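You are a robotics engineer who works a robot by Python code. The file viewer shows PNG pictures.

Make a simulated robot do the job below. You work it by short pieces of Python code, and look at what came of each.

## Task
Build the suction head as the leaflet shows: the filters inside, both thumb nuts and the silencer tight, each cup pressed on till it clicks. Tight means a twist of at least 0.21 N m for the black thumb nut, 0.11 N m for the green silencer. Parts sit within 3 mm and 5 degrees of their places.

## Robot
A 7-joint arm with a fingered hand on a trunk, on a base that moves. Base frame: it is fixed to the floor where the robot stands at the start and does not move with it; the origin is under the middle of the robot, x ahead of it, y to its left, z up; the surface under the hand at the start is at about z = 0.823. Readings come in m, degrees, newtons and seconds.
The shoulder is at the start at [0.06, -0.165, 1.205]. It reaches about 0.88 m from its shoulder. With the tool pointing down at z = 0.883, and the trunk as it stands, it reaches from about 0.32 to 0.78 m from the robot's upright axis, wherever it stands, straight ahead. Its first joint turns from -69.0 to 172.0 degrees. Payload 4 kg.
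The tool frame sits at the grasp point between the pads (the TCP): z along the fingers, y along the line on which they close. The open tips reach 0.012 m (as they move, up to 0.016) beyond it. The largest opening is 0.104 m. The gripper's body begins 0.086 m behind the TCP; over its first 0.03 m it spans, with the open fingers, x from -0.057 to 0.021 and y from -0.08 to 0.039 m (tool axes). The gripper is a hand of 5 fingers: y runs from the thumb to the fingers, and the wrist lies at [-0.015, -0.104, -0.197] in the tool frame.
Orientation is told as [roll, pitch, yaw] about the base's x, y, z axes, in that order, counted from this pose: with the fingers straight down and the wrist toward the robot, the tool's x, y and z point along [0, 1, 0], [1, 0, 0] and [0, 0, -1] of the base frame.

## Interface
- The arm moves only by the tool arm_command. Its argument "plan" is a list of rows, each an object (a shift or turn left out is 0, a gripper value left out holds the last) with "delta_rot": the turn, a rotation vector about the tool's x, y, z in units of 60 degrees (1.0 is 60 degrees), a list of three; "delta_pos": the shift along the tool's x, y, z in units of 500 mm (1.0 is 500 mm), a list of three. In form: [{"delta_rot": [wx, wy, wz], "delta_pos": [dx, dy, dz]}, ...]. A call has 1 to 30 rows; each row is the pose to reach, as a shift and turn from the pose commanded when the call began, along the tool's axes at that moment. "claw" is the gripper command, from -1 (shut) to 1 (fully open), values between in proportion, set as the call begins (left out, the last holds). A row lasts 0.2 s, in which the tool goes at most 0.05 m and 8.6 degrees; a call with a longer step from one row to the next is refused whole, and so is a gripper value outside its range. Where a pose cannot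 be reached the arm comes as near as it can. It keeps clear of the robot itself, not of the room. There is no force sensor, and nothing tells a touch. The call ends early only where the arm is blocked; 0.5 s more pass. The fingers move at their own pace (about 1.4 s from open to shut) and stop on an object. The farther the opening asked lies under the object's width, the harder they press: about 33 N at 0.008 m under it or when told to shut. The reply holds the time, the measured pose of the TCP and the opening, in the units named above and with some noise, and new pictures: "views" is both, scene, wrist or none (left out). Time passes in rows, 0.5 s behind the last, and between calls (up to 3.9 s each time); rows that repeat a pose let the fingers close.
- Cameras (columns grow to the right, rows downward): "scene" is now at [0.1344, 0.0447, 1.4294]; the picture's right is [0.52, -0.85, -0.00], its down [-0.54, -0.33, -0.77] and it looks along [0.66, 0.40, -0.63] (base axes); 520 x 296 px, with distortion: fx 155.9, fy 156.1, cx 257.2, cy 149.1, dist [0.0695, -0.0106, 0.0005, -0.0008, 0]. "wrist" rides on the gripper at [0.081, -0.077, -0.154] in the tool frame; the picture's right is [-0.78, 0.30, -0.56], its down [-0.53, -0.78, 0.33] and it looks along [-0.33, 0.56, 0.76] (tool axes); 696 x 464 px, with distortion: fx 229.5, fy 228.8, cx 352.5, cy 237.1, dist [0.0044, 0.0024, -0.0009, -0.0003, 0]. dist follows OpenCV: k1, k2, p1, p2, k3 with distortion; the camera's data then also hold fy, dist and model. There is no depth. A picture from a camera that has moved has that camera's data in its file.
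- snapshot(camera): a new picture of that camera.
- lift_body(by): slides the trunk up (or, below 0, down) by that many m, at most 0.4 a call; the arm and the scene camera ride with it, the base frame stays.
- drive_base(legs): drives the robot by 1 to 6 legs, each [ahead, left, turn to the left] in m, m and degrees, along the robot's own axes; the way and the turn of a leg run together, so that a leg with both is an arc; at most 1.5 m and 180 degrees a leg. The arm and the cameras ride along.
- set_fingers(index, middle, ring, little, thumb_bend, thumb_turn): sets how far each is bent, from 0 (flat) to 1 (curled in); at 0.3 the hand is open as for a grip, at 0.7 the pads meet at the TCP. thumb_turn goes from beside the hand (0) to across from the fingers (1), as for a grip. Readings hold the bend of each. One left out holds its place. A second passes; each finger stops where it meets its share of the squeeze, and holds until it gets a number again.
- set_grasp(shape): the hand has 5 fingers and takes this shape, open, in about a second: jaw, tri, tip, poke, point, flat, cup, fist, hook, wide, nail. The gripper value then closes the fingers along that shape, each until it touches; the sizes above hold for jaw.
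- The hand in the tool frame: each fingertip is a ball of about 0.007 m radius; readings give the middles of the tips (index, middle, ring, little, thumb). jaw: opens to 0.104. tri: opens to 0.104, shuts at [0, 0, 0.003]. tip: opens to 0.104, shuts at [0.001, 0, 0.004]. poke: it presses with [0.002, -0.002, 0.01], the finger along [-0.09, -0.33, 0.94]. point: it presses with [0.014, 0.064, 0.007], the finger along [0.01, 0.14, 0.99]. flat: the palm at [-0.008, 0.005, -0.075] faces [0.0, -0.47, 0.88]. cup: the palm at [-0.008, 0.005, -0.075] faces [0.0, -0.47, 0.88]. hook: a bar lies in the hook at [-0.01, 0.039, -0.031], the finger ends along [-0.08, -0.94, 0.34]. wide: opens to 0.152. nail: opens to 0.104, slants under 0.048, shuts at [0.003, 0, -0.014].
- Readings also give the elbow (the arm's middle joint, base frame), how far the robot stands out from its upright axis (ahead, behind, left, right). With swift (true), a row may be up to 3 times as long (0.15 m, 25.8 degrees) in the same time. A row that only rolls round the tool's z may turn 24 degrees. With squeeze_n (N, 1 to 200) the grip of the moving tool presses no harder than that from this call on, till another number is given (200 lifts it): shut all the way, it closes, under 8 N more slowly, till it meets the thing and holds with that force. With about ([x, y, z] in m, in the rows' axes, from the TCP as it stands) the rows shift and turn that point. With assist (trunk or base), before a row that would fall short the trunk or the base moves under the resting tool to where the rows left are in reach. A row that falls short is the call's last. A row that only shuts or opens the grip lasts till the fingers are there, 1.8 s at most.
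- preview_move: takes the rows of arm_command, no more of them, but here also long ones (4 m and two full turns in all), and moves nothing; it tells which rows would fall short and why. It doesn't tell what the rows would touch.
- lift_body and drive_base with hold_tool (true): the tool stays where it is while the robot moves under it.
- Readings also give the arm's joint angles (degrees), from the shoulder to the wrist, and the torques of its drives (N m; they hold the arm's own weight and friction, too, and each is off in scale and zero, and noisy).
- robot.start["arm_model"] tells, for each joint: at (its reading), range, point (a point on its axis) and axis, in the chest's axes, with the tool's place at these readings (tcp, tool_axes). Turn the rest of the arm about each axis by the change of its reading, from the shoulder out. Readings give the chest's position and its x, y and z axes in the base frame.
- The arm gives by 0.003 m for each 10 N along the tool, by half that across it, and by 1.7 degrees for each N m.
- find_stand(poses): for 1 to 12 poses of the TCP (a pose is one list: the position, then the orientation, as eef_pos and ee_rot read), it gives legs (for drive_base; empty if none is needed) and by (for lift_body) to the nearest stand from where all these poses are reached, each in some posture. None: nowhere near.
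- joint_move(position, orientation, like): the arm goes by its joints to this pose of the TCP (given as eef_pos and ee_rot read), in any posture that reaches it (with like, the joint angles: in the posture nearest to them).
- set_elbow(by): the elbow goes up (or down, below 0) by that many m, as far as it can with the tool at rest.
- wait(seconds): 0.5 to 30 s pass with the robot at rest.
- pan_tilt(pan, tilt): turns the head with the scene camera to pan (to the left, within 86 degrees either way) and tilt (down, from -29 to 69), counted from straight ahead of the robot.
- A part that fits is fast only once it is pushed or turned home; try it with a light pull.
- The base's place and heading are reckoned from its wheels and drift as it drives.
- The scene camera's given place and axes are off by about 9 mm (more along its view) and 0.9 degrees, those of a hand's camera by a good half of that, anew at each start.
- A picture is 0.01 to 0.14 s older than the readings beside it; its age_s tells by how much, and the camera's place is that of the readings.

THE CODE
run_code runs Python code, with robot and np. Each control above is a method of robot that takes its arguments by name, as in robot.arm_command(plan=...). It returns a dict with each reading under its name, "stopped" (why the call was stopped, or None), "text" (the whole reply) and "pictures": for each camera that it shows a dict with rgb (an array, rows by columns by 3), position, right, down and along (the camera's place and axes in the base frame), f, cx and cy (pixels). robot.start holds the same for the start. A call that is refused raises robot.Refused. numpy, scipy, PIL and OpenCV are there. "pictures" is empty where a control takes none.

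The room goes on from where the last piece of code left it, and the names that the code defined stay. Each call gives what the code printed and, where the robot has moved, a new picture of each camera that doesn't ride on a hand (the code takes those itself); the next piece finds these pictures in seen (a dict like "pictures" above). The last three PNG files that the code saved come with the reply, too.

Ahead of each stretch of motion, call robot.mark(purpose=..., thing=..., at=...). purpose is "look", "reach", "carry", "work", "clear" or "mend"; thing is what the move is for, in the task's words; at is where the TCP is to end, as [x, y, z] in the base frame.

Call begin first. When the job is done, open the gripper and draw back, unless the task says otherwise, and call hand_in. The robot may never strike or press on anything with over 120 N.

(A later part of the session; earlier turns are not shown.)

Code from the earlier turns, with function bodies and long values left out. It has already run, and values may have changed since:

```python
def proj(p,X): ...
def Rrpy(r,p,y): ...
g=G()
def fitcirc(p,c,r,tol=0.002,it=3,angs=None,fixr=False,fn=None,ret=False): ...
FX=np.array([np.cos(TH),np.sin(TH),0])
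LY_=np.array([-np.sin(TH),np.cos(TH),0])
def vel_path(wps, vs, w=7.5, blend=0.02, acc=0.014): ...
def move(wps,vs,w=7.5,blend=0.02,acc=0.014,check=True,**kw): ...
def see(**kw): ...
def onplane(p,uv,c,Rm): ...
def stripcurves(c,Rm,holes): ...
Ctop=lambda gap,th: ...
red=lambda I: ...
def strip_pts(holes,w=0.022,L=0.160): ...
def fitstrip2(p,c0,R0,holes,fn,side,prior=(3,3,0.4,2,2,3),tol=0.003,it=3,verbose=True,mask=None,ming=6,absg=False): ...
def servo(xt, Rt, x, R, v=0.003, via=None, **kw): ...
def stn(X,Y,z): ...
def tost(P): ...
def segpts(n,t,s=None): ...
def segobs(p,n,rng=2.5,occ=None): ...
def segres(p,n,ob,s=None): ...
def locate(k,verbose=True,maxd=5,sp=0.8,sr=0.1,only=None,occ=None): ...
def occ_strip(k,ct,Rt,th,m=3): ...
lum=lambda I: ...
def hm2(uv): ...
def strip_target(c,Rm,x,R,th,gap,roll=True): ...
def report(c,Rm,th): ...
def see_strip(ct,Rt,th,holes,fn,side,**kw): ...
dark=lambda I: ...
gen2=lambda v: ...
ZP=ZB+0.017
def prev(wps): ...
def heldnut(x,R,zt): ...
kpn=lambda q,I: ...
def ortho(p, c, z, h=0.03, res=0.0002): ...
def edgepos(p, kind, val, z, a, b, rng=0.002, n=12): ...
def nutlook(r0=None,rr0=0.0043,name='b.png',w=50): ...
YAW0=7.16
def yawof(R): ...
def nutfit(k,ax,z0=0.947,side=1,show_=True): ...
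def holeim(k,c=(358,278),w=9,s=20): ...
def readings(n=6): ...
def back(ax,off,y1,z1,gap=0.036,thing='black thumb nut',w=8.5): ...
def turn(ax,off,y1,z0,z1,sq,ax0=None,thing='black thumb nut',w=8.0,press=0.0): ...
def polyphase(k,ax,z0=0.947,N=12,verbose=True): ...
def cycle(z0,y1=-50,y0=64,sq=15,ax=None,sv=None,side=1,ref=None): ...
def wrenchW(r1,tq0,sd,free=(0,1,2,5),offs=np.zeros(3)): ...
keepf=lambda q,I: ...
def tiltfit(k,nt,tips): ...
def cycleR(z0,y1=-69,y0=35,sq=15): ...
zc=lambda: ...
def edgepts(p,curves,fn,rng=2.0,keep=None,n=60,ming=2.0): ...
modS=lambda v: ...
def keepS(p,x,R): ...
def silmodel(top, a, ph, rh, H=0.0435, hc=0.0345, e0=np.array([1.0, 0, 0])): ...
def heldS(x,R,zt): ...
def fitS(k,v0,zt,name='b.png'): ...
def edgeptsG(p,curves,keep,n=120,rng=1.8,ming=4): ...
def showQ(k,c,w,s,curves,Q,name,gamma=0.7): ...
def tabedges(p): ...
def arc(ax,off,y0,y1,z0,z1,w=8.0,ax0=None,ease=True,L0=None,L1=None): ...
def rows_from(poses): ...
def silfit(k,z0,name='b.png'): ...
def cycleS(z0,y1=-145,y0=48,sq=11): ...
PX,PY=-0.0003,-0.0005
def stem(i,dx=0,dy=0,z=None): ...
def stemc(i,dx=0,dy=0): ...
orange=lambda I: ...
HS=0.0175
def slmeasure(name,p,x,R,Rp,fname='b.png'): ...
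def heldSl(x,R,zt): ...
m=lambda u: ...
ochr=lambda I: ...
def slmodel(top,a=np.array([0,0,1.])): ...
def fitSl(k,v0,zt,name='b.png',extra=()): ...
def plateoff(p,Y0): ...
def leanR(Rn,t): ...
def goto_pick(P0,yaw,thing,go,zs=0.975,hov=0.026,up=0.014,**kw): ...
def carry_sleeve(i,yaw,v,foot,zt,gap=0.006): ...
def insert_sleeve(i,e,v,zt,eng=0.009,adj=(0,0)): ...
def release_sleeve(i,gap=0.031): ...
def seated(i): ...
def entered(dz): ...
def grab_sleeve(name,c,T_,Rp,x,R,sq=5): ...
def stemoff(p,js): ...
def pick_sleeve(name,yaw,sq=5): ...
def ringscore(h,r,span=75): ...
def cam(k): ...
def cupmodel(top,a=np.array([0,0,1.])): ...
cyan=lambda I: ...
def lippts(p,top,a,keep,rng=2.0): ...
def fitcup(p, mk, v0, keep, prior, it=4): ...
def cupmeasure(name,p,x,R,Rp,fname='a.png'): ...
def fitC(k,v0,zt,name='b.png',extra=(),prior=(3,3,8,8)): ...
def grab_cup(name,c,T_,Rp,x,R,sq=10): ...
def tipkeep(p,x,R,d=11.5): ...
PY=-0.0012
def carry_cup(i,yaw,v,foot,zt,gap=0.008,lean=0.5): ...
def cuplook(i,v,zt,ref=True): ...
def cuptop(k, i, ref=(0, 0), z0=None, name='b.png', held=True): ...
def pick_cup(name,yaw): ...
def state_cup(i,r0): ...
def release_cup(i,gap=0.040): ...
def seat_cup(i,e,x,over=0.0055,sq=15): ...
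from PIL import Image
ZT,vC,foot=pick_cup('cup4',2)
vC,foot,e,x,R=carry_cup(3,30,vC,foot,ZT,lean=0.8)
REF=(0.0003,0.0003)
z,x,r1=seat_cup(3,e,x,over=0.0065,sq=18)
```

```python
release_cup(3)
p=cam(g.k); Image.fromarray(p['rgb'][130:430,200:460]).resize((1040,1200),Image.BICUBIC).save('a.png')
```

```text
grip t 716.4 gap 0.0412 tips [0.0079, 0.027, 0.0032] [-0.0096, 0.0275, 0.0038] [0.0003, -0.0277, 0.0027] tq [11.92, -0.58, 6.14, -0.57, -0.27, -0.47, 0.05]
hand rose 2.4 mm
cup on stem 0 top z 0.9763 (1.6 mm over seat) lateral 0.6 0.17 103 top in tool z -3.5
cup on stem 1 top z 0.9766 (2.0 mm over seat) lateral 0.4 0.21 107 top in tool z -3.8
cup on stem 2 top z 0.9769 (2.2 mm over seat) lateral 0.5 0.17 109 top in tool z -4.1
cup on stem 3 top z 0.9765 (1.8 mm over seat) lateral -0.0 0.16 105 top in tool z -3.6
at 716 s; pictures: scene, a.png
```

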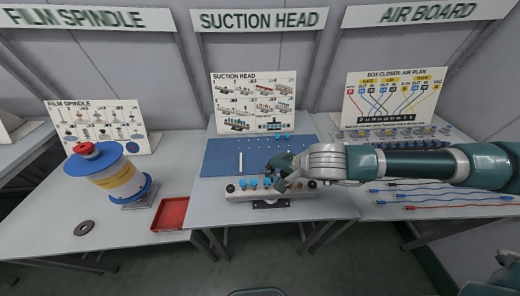

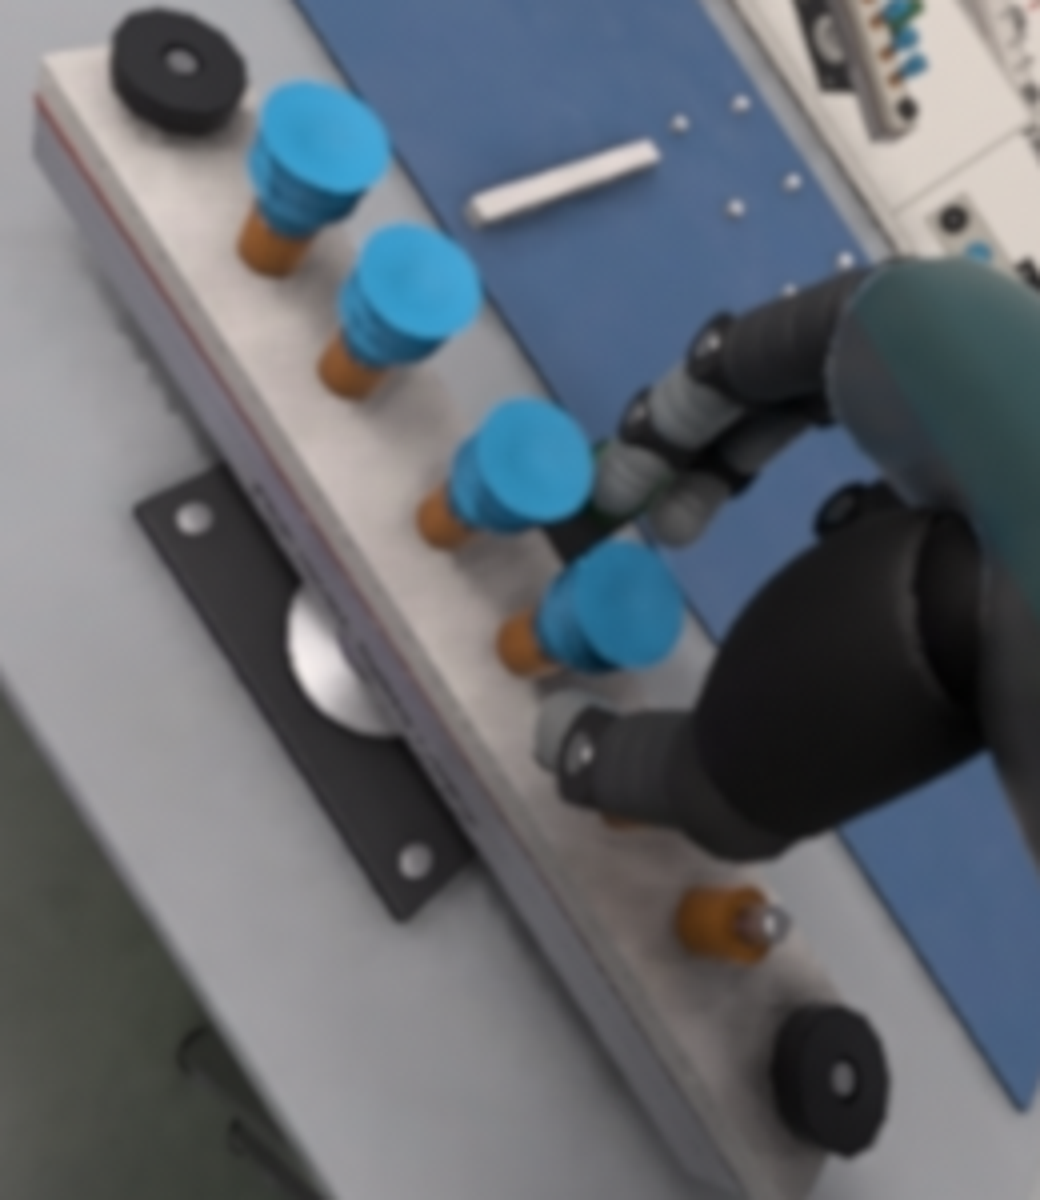

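```python
ZT,vC,foot=pick_cup('cup5',2)
print(ZT,vC,foot)
```

```text
t 720.0 pos [0.6677 0.126  0.9105] rot [-0.1, 0.1, 9.1] err mm [ 0.1 -1.   1.9] gap 0.041 q [90.9, 30.3, -112.0, 65.0, -108.1, 41.8, -132.6] tq [21.92, 0.14, 6.47, -2.54, -0.23, -0.71, 0.11] chest z 1.2133
W197 n 6 {'matR': -0.1} sd [0.38 0.33 0.36] TCP [0.6682 0.1272 0.9086] vs cmd [0.6 0.2 0. ] rot [-0.26  0.14 -0.01]
cup5 [666.74 126.61   0.35  -0.11] 0.11 94 6 map [0.6669 0.1265 0.8851]
t 721.9 pos [0.6669 0.1279 0.8806] rot [0.3, 0.1, 9.2] err mm [-0.   0.9  0.1] gap 0.041 q [87.9, 29.5, -112.3, 63.0, -109.6, 38.9, -131.6] tq [22.25, 0.69, 6.81, -2.26, -0.06, -0.77, 0.02] chest z 1.2133
grip t 723.4 gap 0.0211 tips [0.0085, 0.0139, 0.004] [-0.0095, 0.0168, 0.0042] [-0.0005, -0.0225, 0.0033] tq [21.26, 1.04, 6.12, -2.03, -0.1, -0.61, 0.1]
W198 n 5 {'matR': -0.1} sd [0.31 0.37 0.38] TCP [0.6668 0.1282 0.8794] vs cmd [-0.2  1.2 -1.1] rot [0.15 0.29 0.08]
top in tool [-0.0015 -0.0003 -0.0056]
cup [-1.34 -2.22 -0.58  3.19] 0.1 87 5 foot in tool [-0.0016 -0.0007  0.0224] world [0.6663 0.1266 0.857 ]
-0.005576278886043712 [-1.3378 -2.2163 -0.5769  3.1882] [-0.0016 -0.0007  0.0224]
at 723 s; pictures: scene, a.png, c.png
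```

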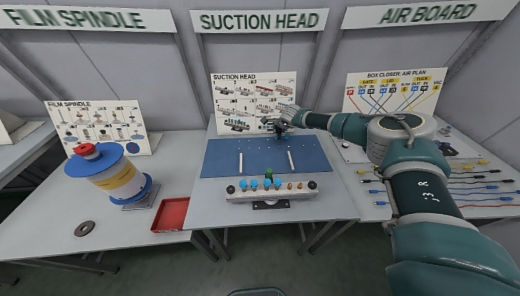

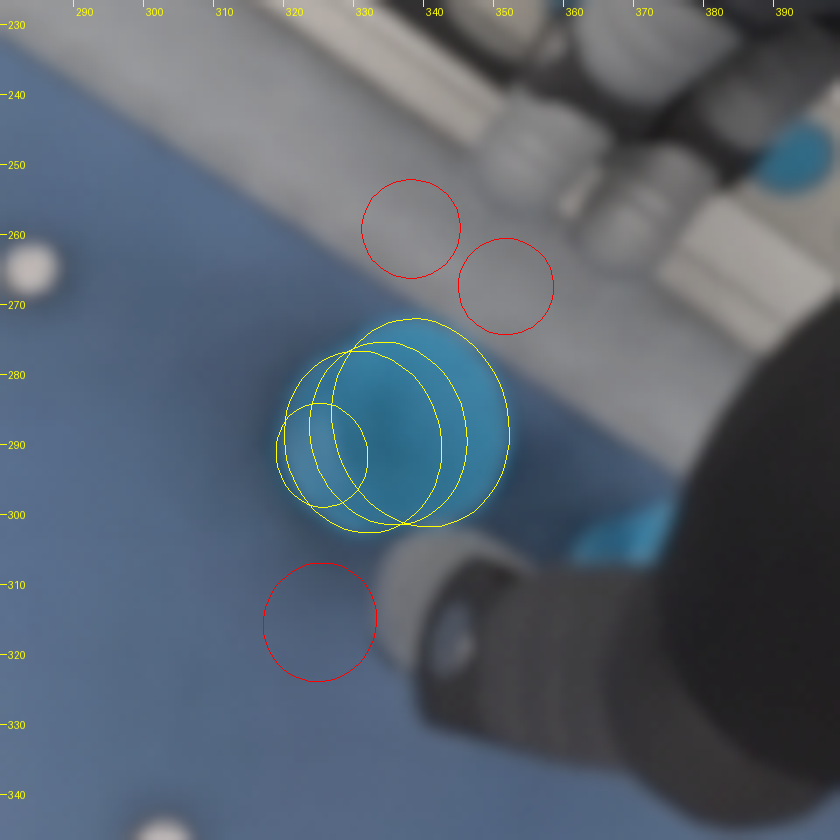

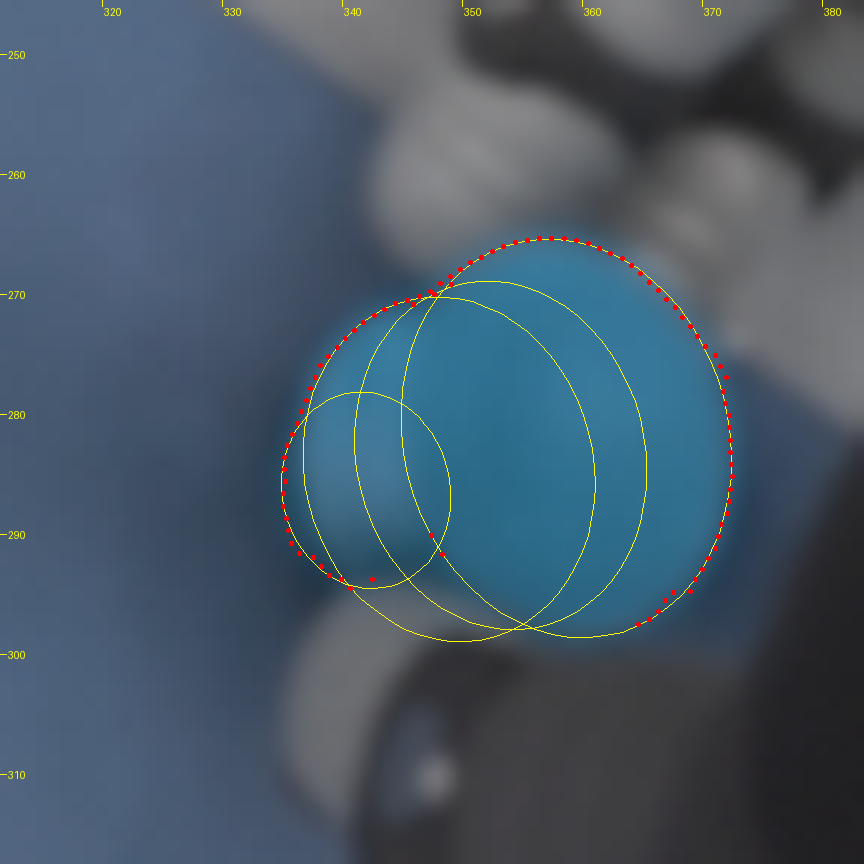

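```python
p,x,R=see(); vC,foot=fitC(g.k,vC,ZT,name='c.png'); print(g.r['fingertips'],g.r.get('finger bends'), [k for k in g.r.keys()])
```

```text
W199 n 5 {'matR': -0.1} sd [0.31 0.37 0.38] TCP [0.6668 0.1282 0.8794] vs cmd [-0.2  1.2 -1.1] rot [0.16 0.29 0.08]
cup [-1.31 -2.28 -0.68  3.73] 0.12 87 6 foot in tool [-0.0016 -0.0005  0.0224] world [0.6665 0.1266 0.857 ]
[[0.0085, 0.0139, 0.004], [-0.0095, 0.0168, 0.0042], [-0.0252, -0.0073, -0.0551], [-0.0356, -0.0077, -0.0619], [-0.0005, -0.0225, 0.0033]] None ['stopped', 'text', 'time', 'eef_pos', 'ee_rot', 'finger_gap', 'shape', 'bend', 'fingertips', 'joint angles', 'joint torques', 'elbow', "joints allow a turn about the tool's z of", 'trunk travel left (down, up)', 'robot x, y, heading', 'stands out', 'chest position', 'chest axes', 'head pan, tilt', 'pictures']
at 723 s; pictures: c.png
```

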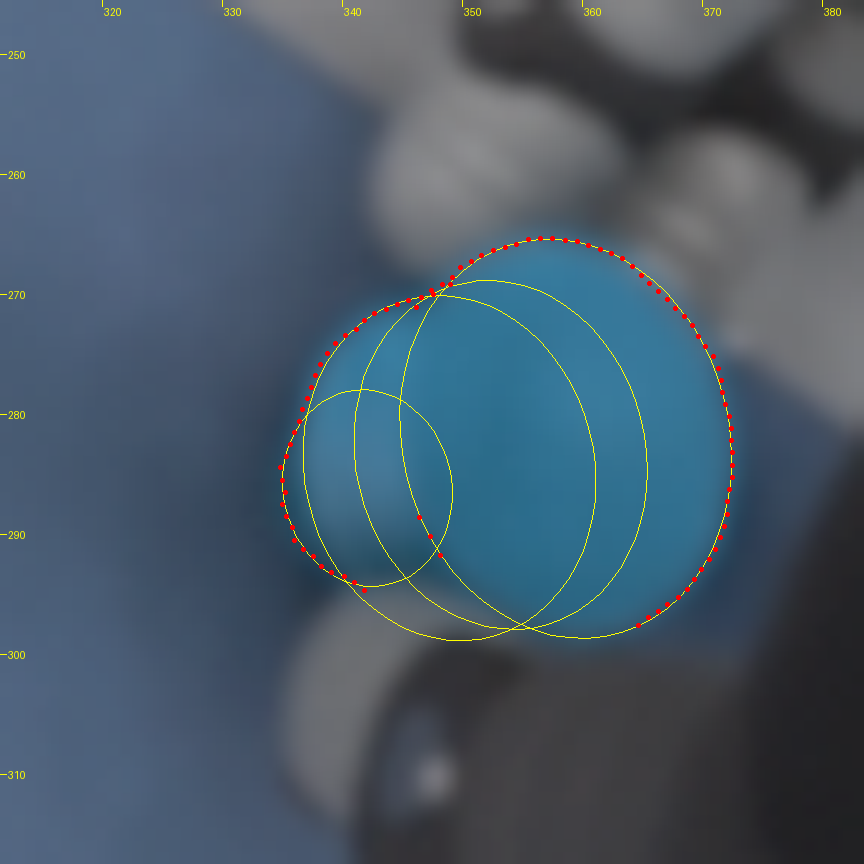

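```python
assert abs(vC[0])<3.5 and abs(vC[1])<4 and np.abs(vC[2:]).max()<8
vC,foot,e,x,R=carry_cup(4,30,vC,np.array([-0.0006,-0.0008,foot[2]]),ZT,lean=0.3)
```

```text
t 728.4 pos [0.3485 0.0994 0.9859] rot [0.3, 1.2, 37.2] err mm [0.1 0.  0.3] gap 0.0166 q [107.9, 71.4, -115.5, 137.3, -117.4, 52.3, -134.3] tq [10.16, -1.58, 6.06, -0.73, -0.28, -0.72, 0.05] chest z 1.212
W200 n 4 {'baseN': 0.0, 'baseL': -0.2, 'baseR': -0.1, 'matN': 0.3, 'matL': 0.0, 'matR': -0.1, 'tableN': 0.4, 'bodyNb': -0.3} sd [0.37 0.45 0.49] TCP [0.3478 0.0998 0.9855] vs cmd [-0.6  0.4 -0.1] rot [ 0.1   0.13 -0.04]
cup [-1.87 -1.9  -0.94  1.18] 0.23 82 7 foot in tool [-0.0023 -0.0013  0.0224] world [0.3477 0.0969 0.9631]
foot-stem st [-0.15 -1.26  7.92] axis st [ 0.3 -0.5] plate [-22.2, 21.87] [0.008, 0.0127, 0.0039] [-0.0093, 0.0147, 0.0044] [0.0001, -0.0199, 0.0026]
left stud [0.3  0.72] [ 0.003   0.0599 48.    ]
at 728 s; pictures: scene, b.png, a.png
```

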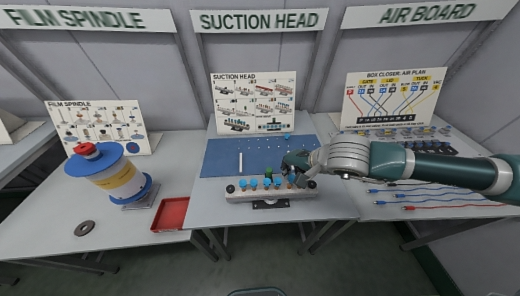

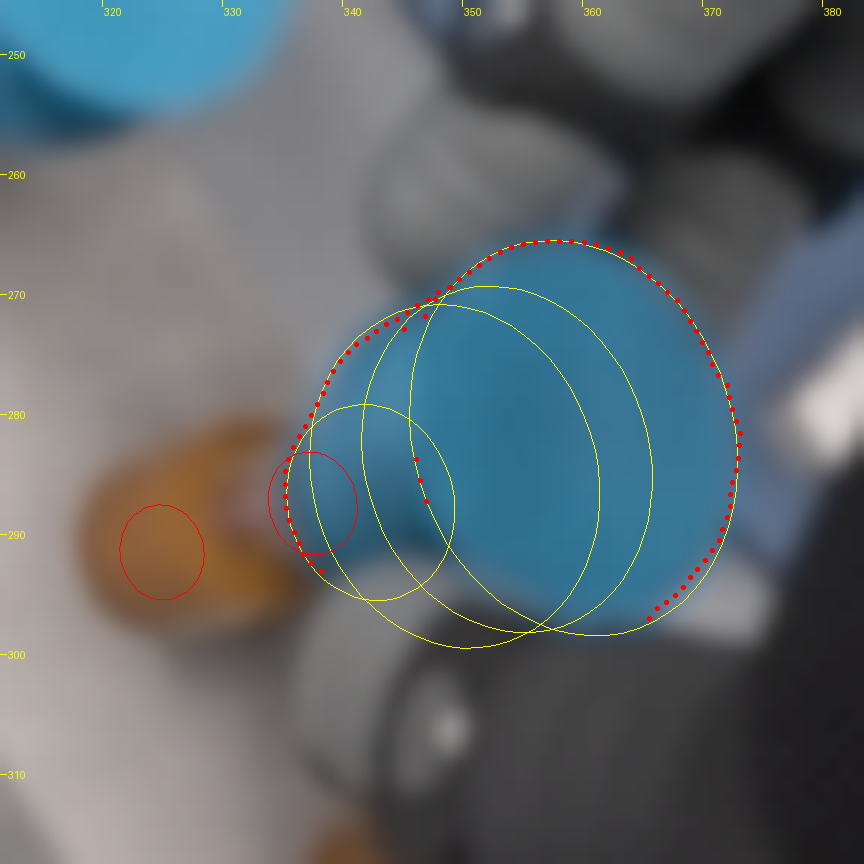

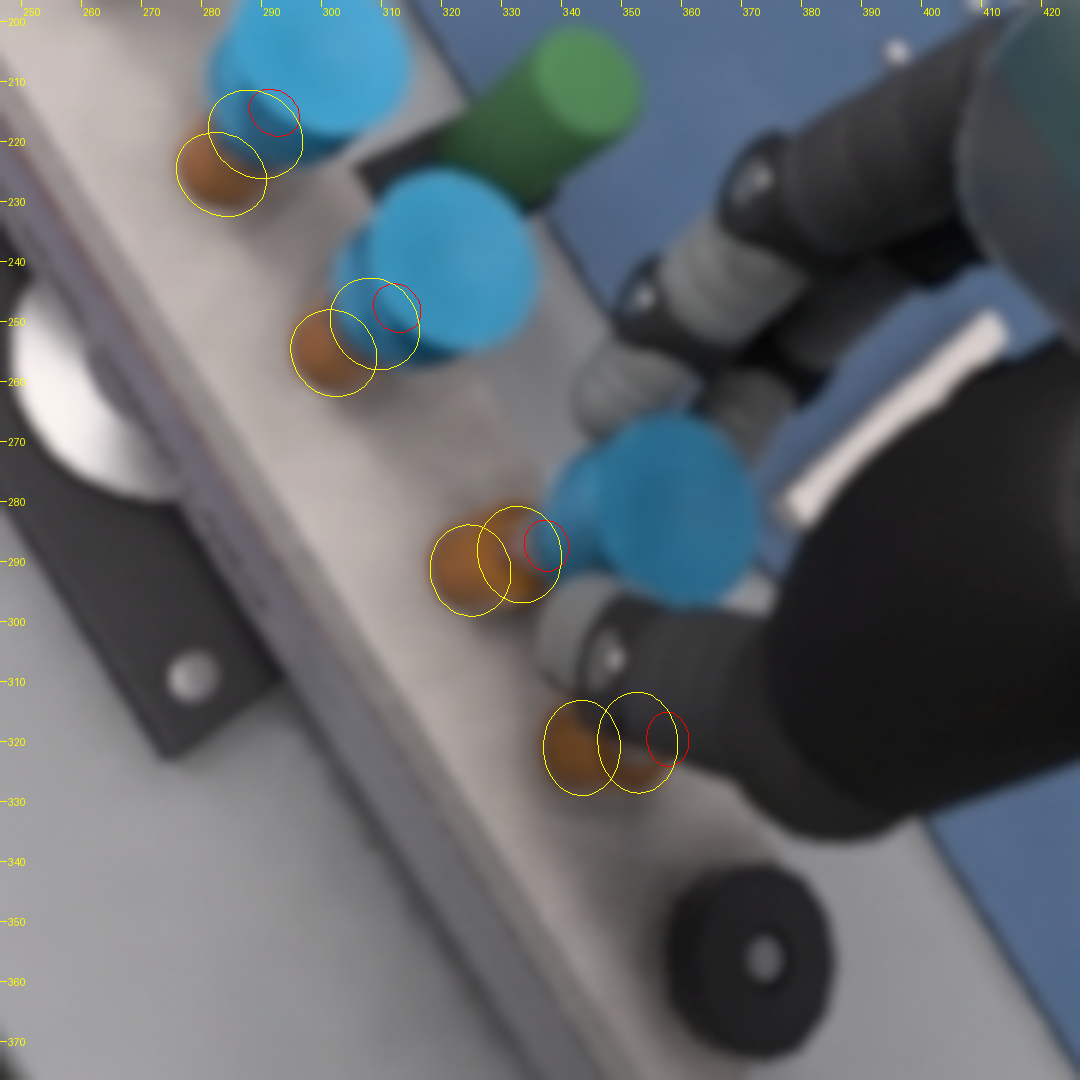

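```python
p=cam(g.k); sr=np.r_[stn(PX,PY-0.142,0)[:2],0.9438]; o=fitcirc(p,sr,0.0032,tol=0.0018); dr=(tost(o[0])-tost(sr))[:2]; print('right stud',dr*1e3,o[1:])
assert np.abs(dr-[0.0003,0.0006]).max()<0.0012
REF=(0.0003*0.6+0.4*dr[0],0.0007*0.6+0.4*dr[1]); print(REF)
z,x,r1=seat_cup(4,e,x,over=0.0068,sq=18)
```

```text
right stud [0.1561 1.9722] (np.float64(0.0031479086181598567), np.float64(0.09360520291672841), 48)
Traceback (most recent call last):
  File "code207", line 2, in <module>
    assert np.abs(dr-[0.0003,0.0006]).max()<0.0012
           ^^^^^^^^^^^^^^^^^^^^^^^^^^^^^^^^^^^^^^^
AssertionError
at 728 s; pictures: none, as the robot has not moved
```

```python
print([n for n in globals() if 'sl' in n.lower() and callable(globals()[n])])
p=cam(g.k); I=p['rgb'].astype(float)
from scipy.ndimage import map_coordinates
from scipy.optimize import least_squares
from scipy.spatial import ConvexHull
O=I[...,0]-I[...,2]
def sleevefit(j):
    c=np.r_[stem(j)[:2],ZP+HS]
    def hull(d):
        pts=np.vstack([proj(p,np.array(cc[0] if isinstance(cc,tuple) else cc)+d[0]*FX+d[1]*LY_) for cc in slmodel(c)]); h=ConvexHull(pts); return pts[h.vertices],h.equations
    V,E=hull([0,0]); cen=V.mean(0); Q=[]
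    ub=proj(p,np.r_[c[:2],ZP])[0]; ut=proj(p,c)[0]; a0=np.arctan2(*(ub-ut)[::-1])
    for a in a0+np.radians(np.arange(-100,101,8)):
        d=np.array([np.cos(a),np.sin(a)]); s=np.arange(3,12,0.1); P=ub+s[:,None]*d
        v=map_coordinates(O,P[:,::-1].T,order=3); gr=-np.gradient(v); k=np.argmax(gr)
        if 3<k<len(s)-3 and v[:k].max()>30: Q.append(P[k])
    Q=np.array(Q)
    def f(v):
        V,E=hull(v[:2]*1e-3); return (Q@E[:,:2].T+E[:,2]).max(1)-v[2]
    s=least_squares(f,[0,0,0],loss='soft_l1',f_scale=0.3,diff_step=None,x_scale=1.0); print(j,s.x.round(2),np.std(s.fun).round(2),len(Q)); return s.x
for j in range(6):
    try: sleevefit(j)
    except Exception as ex: print(j,ex)
for j in range(4): cuptop(g.k,j,(0.0003,0.0007),held=False,name=None)
```

```text
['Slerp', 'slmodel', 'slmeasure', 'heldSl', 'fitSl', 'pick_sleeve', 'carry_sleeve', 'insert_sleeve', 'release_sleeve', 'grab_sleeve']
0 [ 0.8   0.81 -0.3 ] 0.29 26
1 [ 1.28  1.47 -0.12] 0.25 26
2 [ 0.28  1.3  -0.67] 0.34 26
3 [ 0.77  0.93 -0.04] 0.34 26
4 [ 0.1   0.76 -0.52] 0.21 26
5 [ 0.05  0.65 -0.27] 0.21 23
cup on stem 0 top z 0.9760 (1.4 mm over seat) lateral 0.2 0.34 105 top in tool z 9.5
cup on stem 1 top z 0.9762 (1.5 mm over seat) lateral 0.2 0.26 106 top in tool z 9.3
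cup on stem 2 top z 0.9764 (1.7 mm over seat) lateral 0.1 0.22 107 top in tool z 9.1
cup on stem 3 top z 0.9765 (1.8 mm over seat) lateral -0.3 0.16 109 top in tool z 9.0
at 728 s; pictures: none, as the robot has not moved
```

```python
REF=(0.0003,0.0008)
z,x,r1=seat_cup(4,e,x,over=0.0068,sq=18)
```

```text
t 730.2 pos [0.3477 0.1025 0.9747] rot [0.3, 1.2, 37.2] err mm [-0.9  1.   0.5] gap 0.0139 q [108.6, 70.1, -118.6, 137.1, -120.1, 50.7, -132.0] tq [10.47, -1.71, 5.92, -0.72, -0.29, -0.82, 0.05] chest z 1.2103
cup on stem 4 top z 0.9806 (5.9 mm over seat) lateral -1.7 0.15 50 top in tool z -6.3
   cmd z 0.9742 TCP 0.9743 dz 0.1 read 0.5 F [-0.26 -0.03 -0.38] span 27.3
t 732.1 pos [0.3473 0.1023 0.9698] rot [0.4, 0.9, 37.2] err mm [-1.3  0.8  6.5] gap 0.0114 q [107.4, 70.0, -118.8, 136.8, -121.7, 50.0, -131.4] tq [6.98, -2.62, 2.59, -0.87, 0.32, -0.11, 0.0] chest z 1.2104
cup on stem 4 top z 0.9766 (1.9 mm over seat) lateral -0.5 0.18 47 top in tool z -7.6
   cmd z 0.9633 TCP 0.9690 dz 5.7 read 6.5 F [-1.77 -2.8   9.65] span 25.2
at 732 s; pictures: scene, b.png
```

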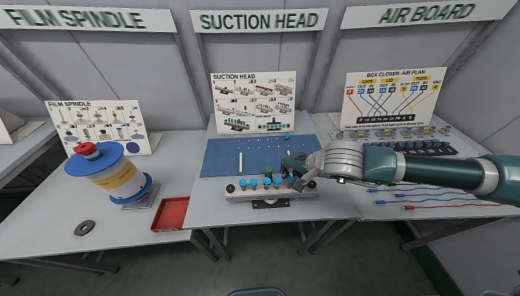

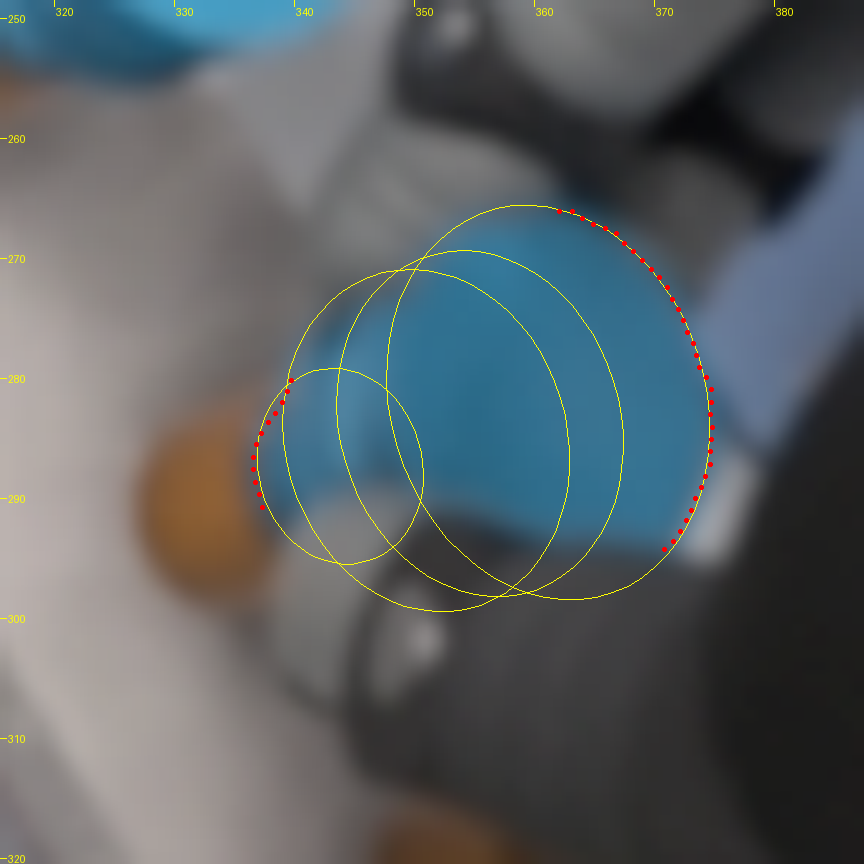

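```python
move([(np.r_[g.x[:2],x[2]+0.0028],g.R)],[0.002],acc=0.002,squeeze_n=15); z,x2=state_cup(4,r1)
```

```text
t 733.8 pos [0.3485 0.1013 0.9707] rot [0.4, 1.2, 37.3] err mm [-0.1 -0.2 -1.1] gap 0.0113 q [107.8, 70.4, -118.6, 137.1, -120.9, 50.4, -132.1] tq [12.24, -1.67, 7.58, -0.2, -0.59, -0.98, 0.14] chest z 1.2104
cup on stem 4 top z 0.9759 (1.2 mm over seat) lateral -0.3 0.17 47 top in tool z -6.0
   cmd z 0.9718 TCP 0.9699 dz -1.9 read -1.1 F [ 1.89 -0.78 -5.12] span 25.6
at 734 s; pictures: scene, b.png
```

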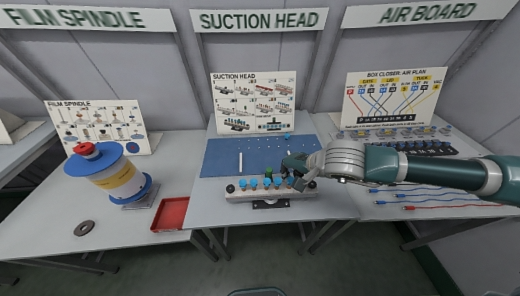

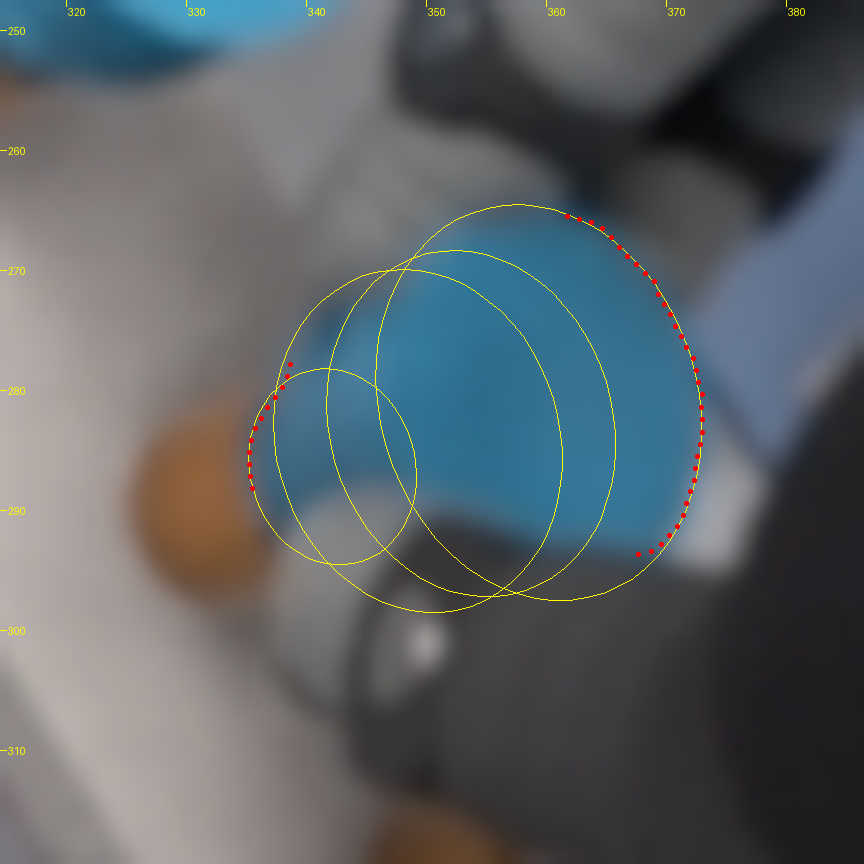

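```python
release_cup(4)
p=cam(g.k); Image.fromarray(p['rgb'][100:400,180:440]).resize((1040,1200),Image.BICUBIC).save('a.png')
```

```text
grip t 735.4 gap 0.0395 tips [0.0094, 0.027, 0.0039] [-0.0094, 0.0283, 0.0042] [0.0004, -0.0283, 0.003] tq [10.66, -2.0, 6.29, -0.14, -0.27, -0.62, 0.13]
hand rose 1.5 mm
cup on stem 0 top z 0.9761 (1.5 mm over seat) lateral 0.3 0.28 105 top in tool z -4.7
cup on stem 1 top z 0.9763 (1.7 mm over seat) lateral 0.4 0.23 106 top in tool z -4.9
cup on stem 2 top z 0.9766 (1.9 mm over seat) lateral 0.2 0.22 107 top in tool z -5.2
cup on stem 3 top z 0.9768 (2.2 mm over seat) lateral -0.3 0.21 110 top in tool z -5.4
cup on stem 4 top z 0.9763 (1.6 mm over seat) lateral -0.1 0.27 106 top in tool z -4.8
at 735 s; pictures: scene, a.png
```

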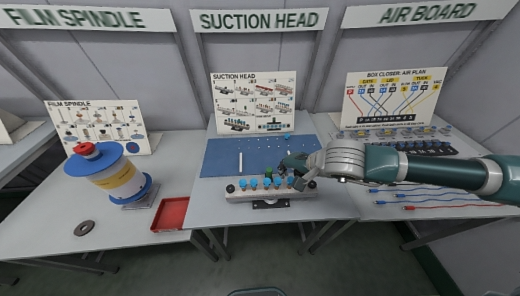

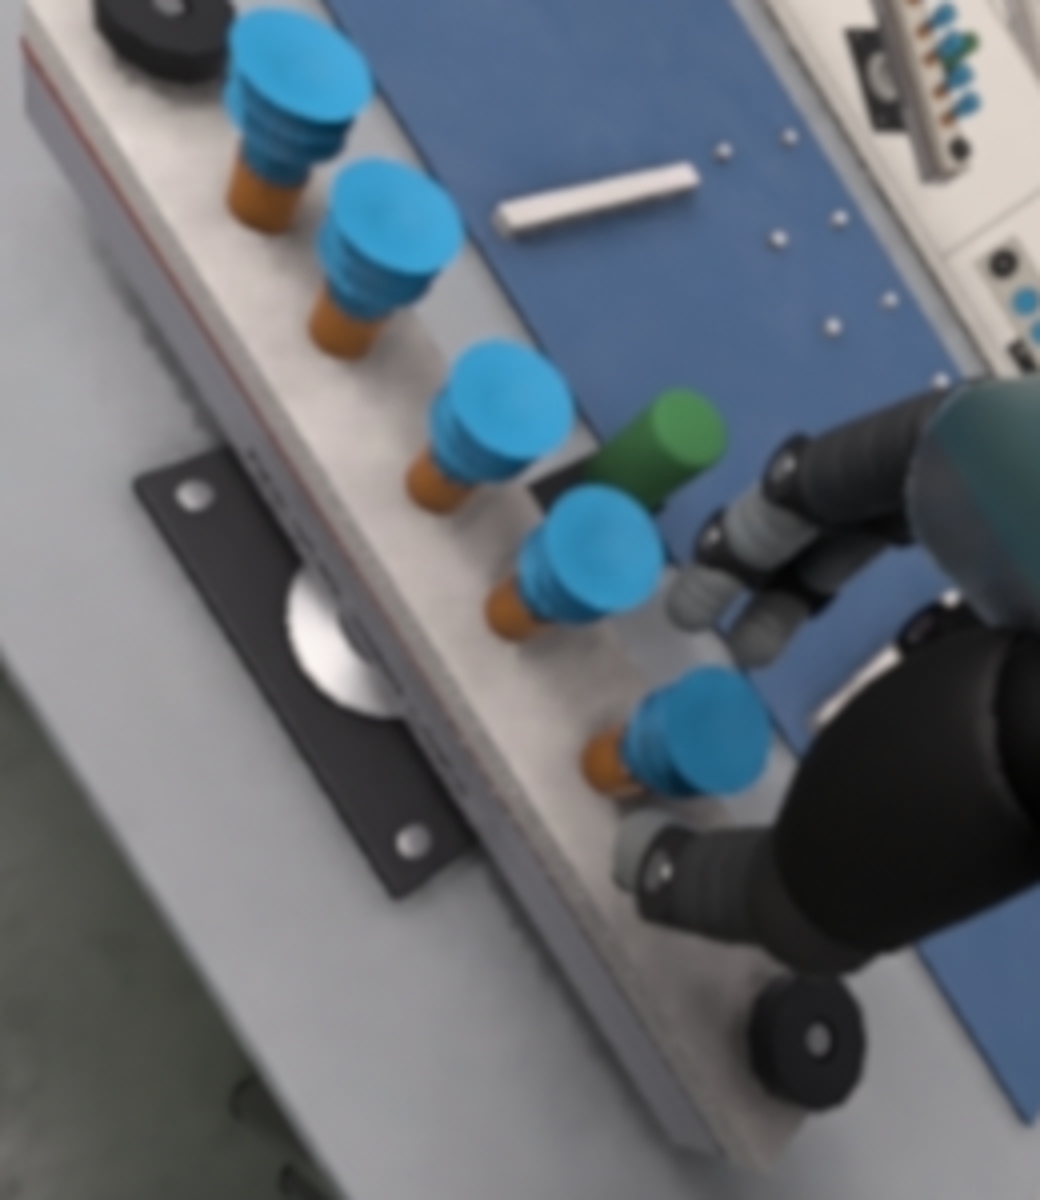

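```python
am=robot.start['arm_model']; print(am['range'] if isinstance(am,dict) and 'range' in am else am)
for yaw in (22,25,28,30):
    Rt=Rrpy(0,0,YAW0+yaw); H=stem(5)+[0,0,0.010]
    P=vel_path([(g.x+[0,0,0.03],g.R),(H+[0,0,0.03],Rt),(H,Rt)],[0.02,0.02,0.02],7.5,0.005,0.02)
    print(yaw,robot.preview_move(plan=rows_from(P))['text'][:300])
```

```text
[[-66.0, 170.0], [-23.0, 147.0], [-147.0, 147.0], [2.0, 144.0], [-164.0, 164.0], [-115.0, 115.0], [-172.0, 172.0]]
22 every row is in reach
fingertips at the last pose, as now bent (base frame): [[0.37, 0.083, 0.962], [0.379, 0.068, 0.962], [0.358, 0.038, 1.022], [0.362, 0.028, 1.028], [0.327, 0.049, 0.963]]
25 every row is in reach
fingertips at the last pose, as now bent (base frame): [[0.369, 0.084, 0.962], [0.379, 0.069, 0.962], [0.359, 0.038, 1.022], [0.364, 0.028, 1.028], [0.328, 0.048, 0.963]]
28 every row is in reach
fingertips at the last pose, as now bent (base frame): [[0.367, 0.085, 0.962], [0.379, 0.071, 0.962], [0.36, 0.038, 1.022], [0.366, 0.029, 1.028], [0.329, 0.047, 0.963]]
30 every row is in reach
fingertips at the last pose, as now bent (base frame): [[0.367, 0.086, 0.962], [0.378, 0.072, 0.962], [0.361, 0.039, 1.022], [0.367, 0.029, 1.028], [0.329, 0.046, 0.963]]
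at 735 s; pictures: scene
```

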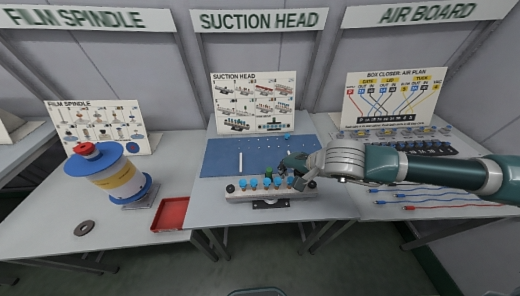

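```python
ZT,vC,foot=pick_cup('cup6',2)
print(ZT,vC,foot)
```

```text
t 739.6 pos [0.673  0.0784 0.9083] rot [0.1, -0.1, 9.2] err mm [-0.7  0.9 -0.3] gap 0.0395 q [91.8, 35.2, -113.3, 64.8, -103.5, 38.8, -139.4] tq [21.9, 0.59, 5.97, -2.23, -0.19, -0.68, 0.13] chest z 1.2097
W205 n 4 {'matR': -0.1} sd [0.37 0.44 0.42] TCP [0.6731 0.0782 0.9075] vs cmd [-0.6  0.7 -1.1] rot [0.12 0.   0.09]
cup6 [672.79  77.22  -0.82   0.6 ] 0.09 99 6 map [0.673  0.077  0.8851]
t 741.3 pos [0.6728 0.0776 0.8814] rot [-0.4, 0.1, 9.3] err mm [-1.3  0.5  0.2] gap 0.0395 q [89.1, 33.9, -113.8, 62.6, -104.8, 36.8, -138.7] tq [21.69, 1.21, 6.27, -2.72, -0.01, -0.76, 0.08] chest z 1.2097
grip t 742.6 gap 0.018 tips [0.0091, 0.0156, 0.0039] [-0.0092, 0.017, 0.0037] [0.0, -0.0174, 0.0031] tq [21.12, 1.0, 6.26, -2.45, -0.16, -0.65, 0.08]
W206 n 4 {'matR': -0.0} sd [0.32 0.32 0.3 ] TCP [0.6738 0.0778 0.8809] vs cmd [-0.3  0.8 -0.3] rot [-0.22  0.23  0.16]
top in tool [-0.0005 -0.0012 -0.0041]
cup [-0.51 -0.47  0.16 -1.95] 0.15 80 3 foot in tool [-0.0004 -0.0014  0.0239] world [0.6724 0.077  0.857 ]
-0.004069062426783388 [-0.5128 -0.4651  0.1617 -1.9467] [-0.0004 -0.0014  0.0239]
at 743 s; pictures: scene, a.png, c.png
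```

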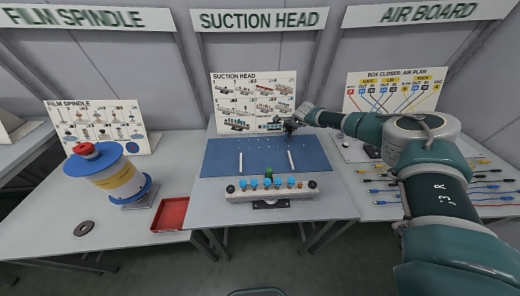

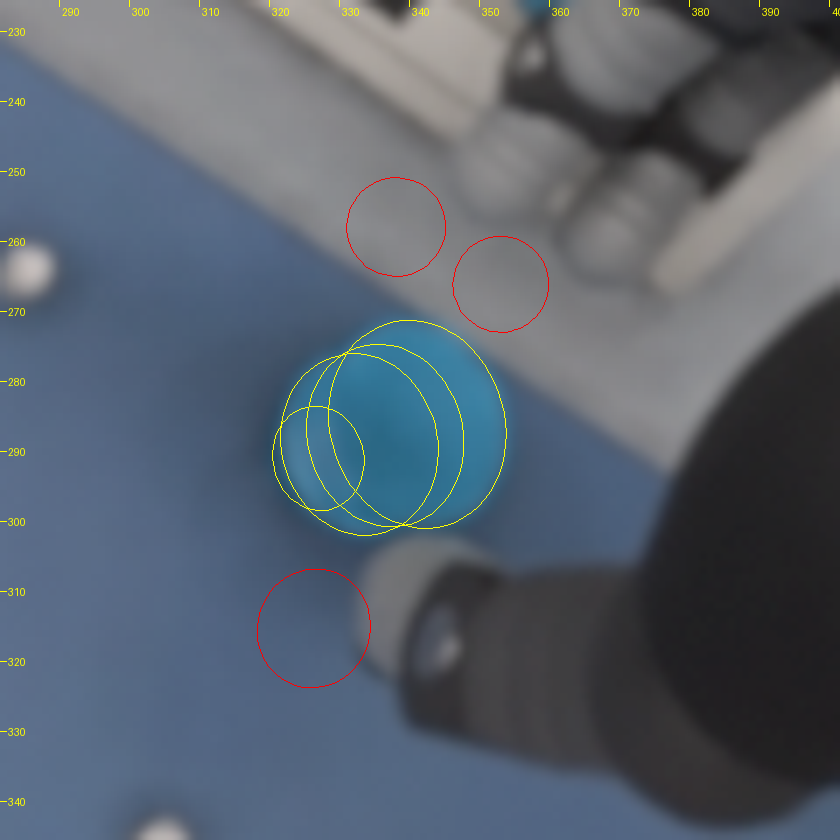

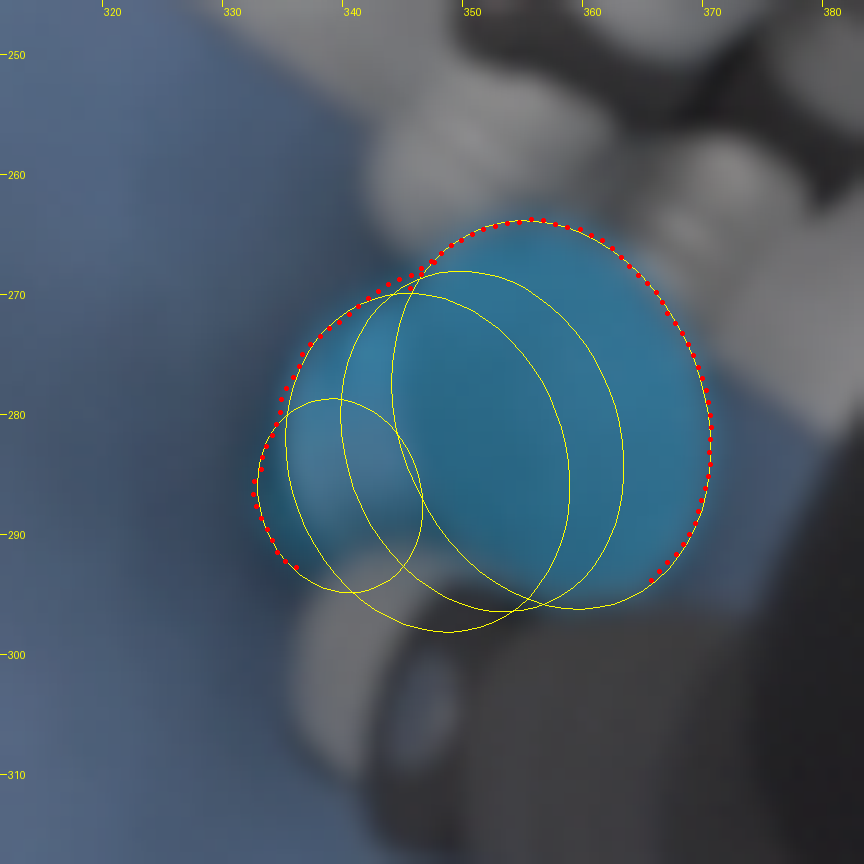

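```python
assert abs(vC[0])<3.5 and abs(vC[1])<4 and np.abs(vC[2:]).max()<8
vC,foot,e,x,R=carry_cup(5,26,vC,foot+[0,0.0005,0],ZT,lean=0.4)
p=cam(g.k); O=p['rgb'][...,0].astype(float)-p['rgb'][...,2]
for j in (3,4,5): sleevefit(j)
sr=np.r_[stn(PX,PY-0.142,0)[:2],0.9438]; o=fitcirc(p,sr,0.0032,tol=0.0018); print('right stud',(tost(o[0])-tost(sr))[:2]*1e3,o[1:])
```

```text
t 747.0 pos [0.3516 0.0645 0.9874] rot [-0.1, -0.5, 33.3] err mm [-0.8  1.3  0.3] gap 0.0177 q [109.0, 79.1, -116.6, 138.2, -118.7, 52.0, -137.0] tq [9.21, -2.77, 6.27, -0.23, -0.21, -0.74, 0.08] chest z 1.2121
W207 n 5 {'baseN': 0.1, 'baseL': -0.1, 'baseR': -0.4, 'matN': 0.4, 'matL': 0.1, 'matR': 0.0, 'tableN': -0.3, 'bodyNb': -0.2} sd [0.42 0.49 0.59] TCP [0.3512 0.0647 0.9881] vs cmd [-1.3  1.5  1. ] rot [-0.14  0.12  0.05]
cup [-0.82  0.96 -0.7  -3.29] 0.28 80 7 foot in tool [-0.0012 -0.0006  0.0239] world [0.3515 0.0634 0.9642]
foot-stem st [-0.55  1.03  9.02] axis st [-2.1 -1.9] plate [-22.24, 20.22] [0.008, 0.0146, 0.0047] [-0.0079, 0.0156, 0.0039] [0.0008, -0.0163, 0.0029]
left stud [0.26 0.68] [ 0.003   0.0959 48.    ]
3 [ 0.63  1.36 -0.34] 0.34 26
4 [-0.01  1.23 -0.82] 0.25 26
5 [ 0.4   1.42 -0.68] 0.44 26
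right stud [0.2913 2.0661] (np.float64(0.0031547856298556483), np.float64(0.05899859088011285), 48)
at 747 s; pictures: scene, b.png, a.png
```

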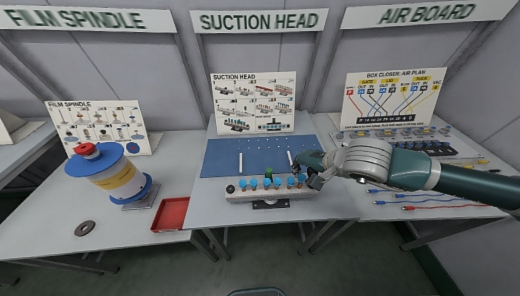

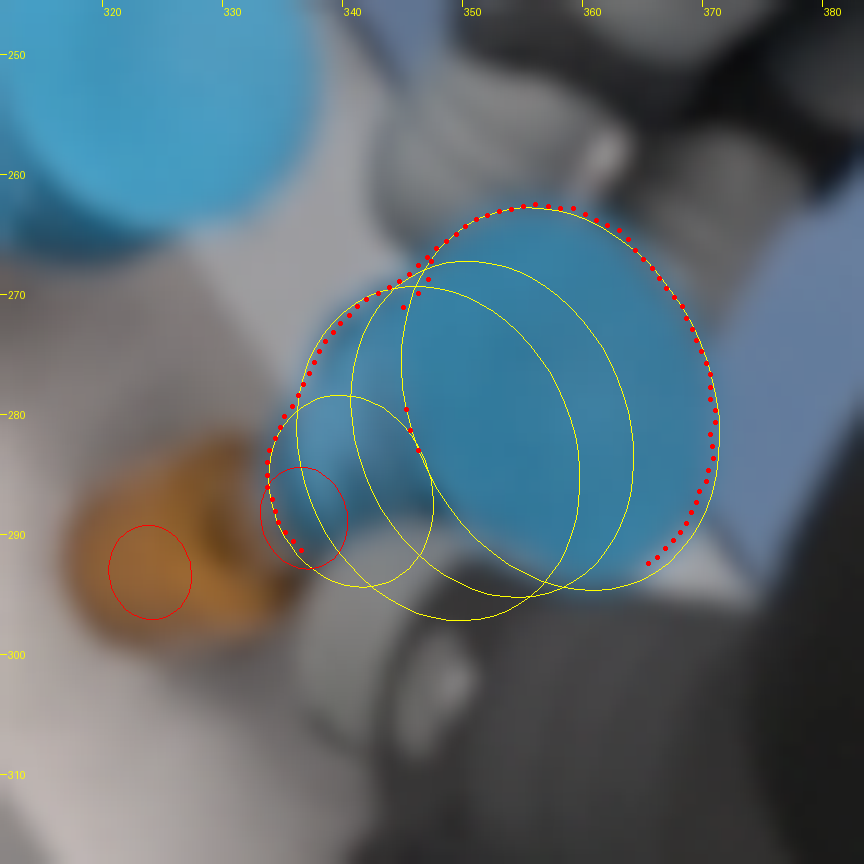

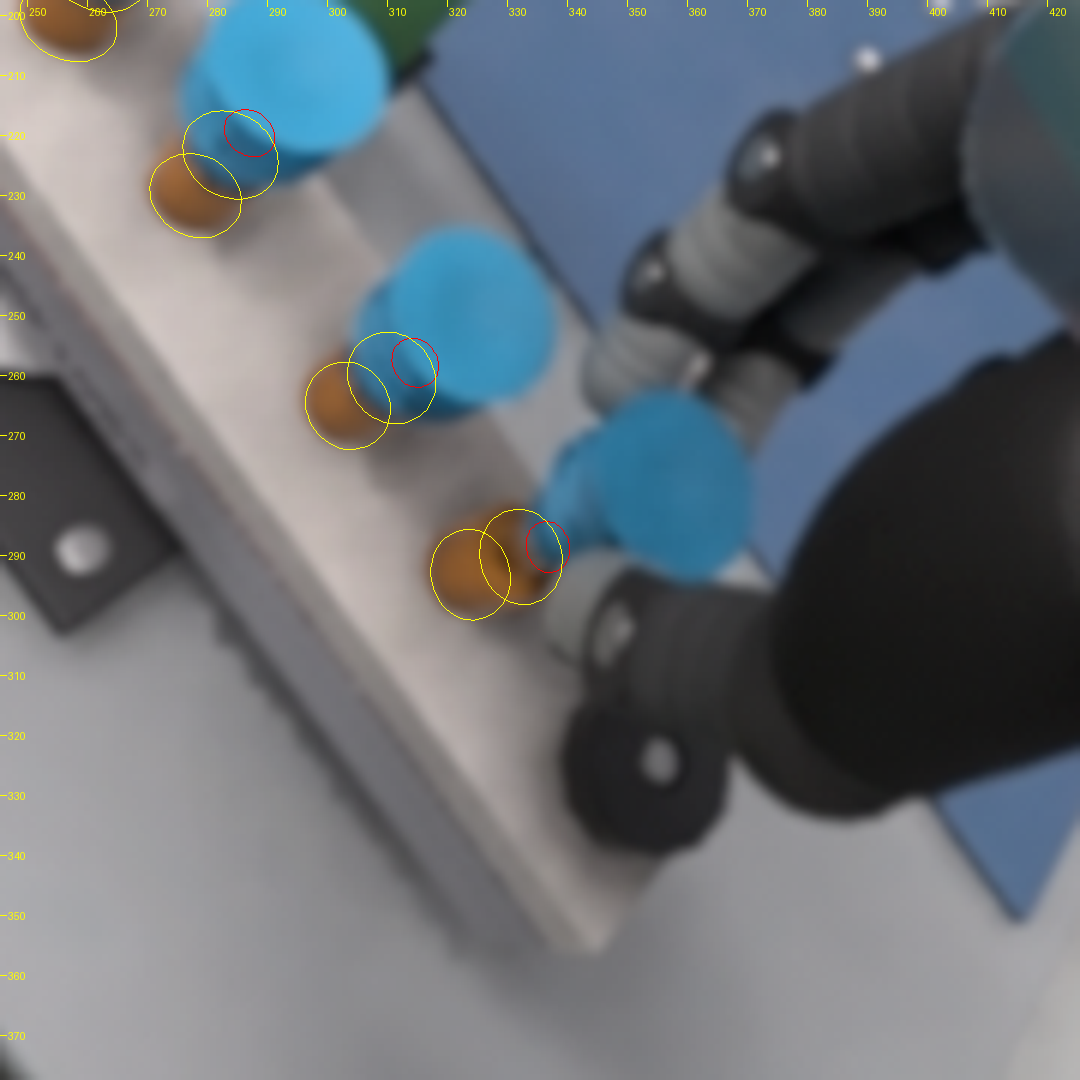

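```python
REF=(0.0003,0.0012)
z,x,r1=seat_cup(5,e,x,over=0.0068,sq=18)
```

```text
t 748.7 pos [0.3516 0.0648 0.9762] rot [-0.2, -0.5, 33.2] err mm [-1.7  1.3  1.6] gap 0.0169 q [106.9, 78.4, -117.4, 137.7, -121.7, 50.7, -135.6] tq [9.01, -2.91, 6.2, 0.36, -0.21, -0.87, 0.22] chest z 1.2121
cup on stem 5 top z 0.9805 (5.9 mm over seat) lateral -1.7 0.13 47 top in tool z -4.8
   cmd z 0.9746 TCP 0.9757 dz 1.1 read 1.6 F [ 1.49 -1.7   0.9 ] span 29.5
t 750.8 pos [0.3519 0.0643 0.9708] rot [-0.2, -1.0, 33.2] err mm [-1.4  0.8  7. ] gap 0.0155 q [105.8, 78.4, -117.5, 137.6, -123.4, 49.9, -134.9] tq [5.31, -1.55, 2.31, -0.23, 0.36, -0.31, 0.1] chest z 1.2138
cup on stem 5 top z 0.9768 (2.1 mm over seat) lateral -0.9 0.21 53 top in tool z -6.1
   cmd z 0.9638 TCP 0.9707 dz 6.9 read 7.0 F [ 2.15  5.6  10.41] span 27.8
at 751 s; pictures: scene, b.png
```

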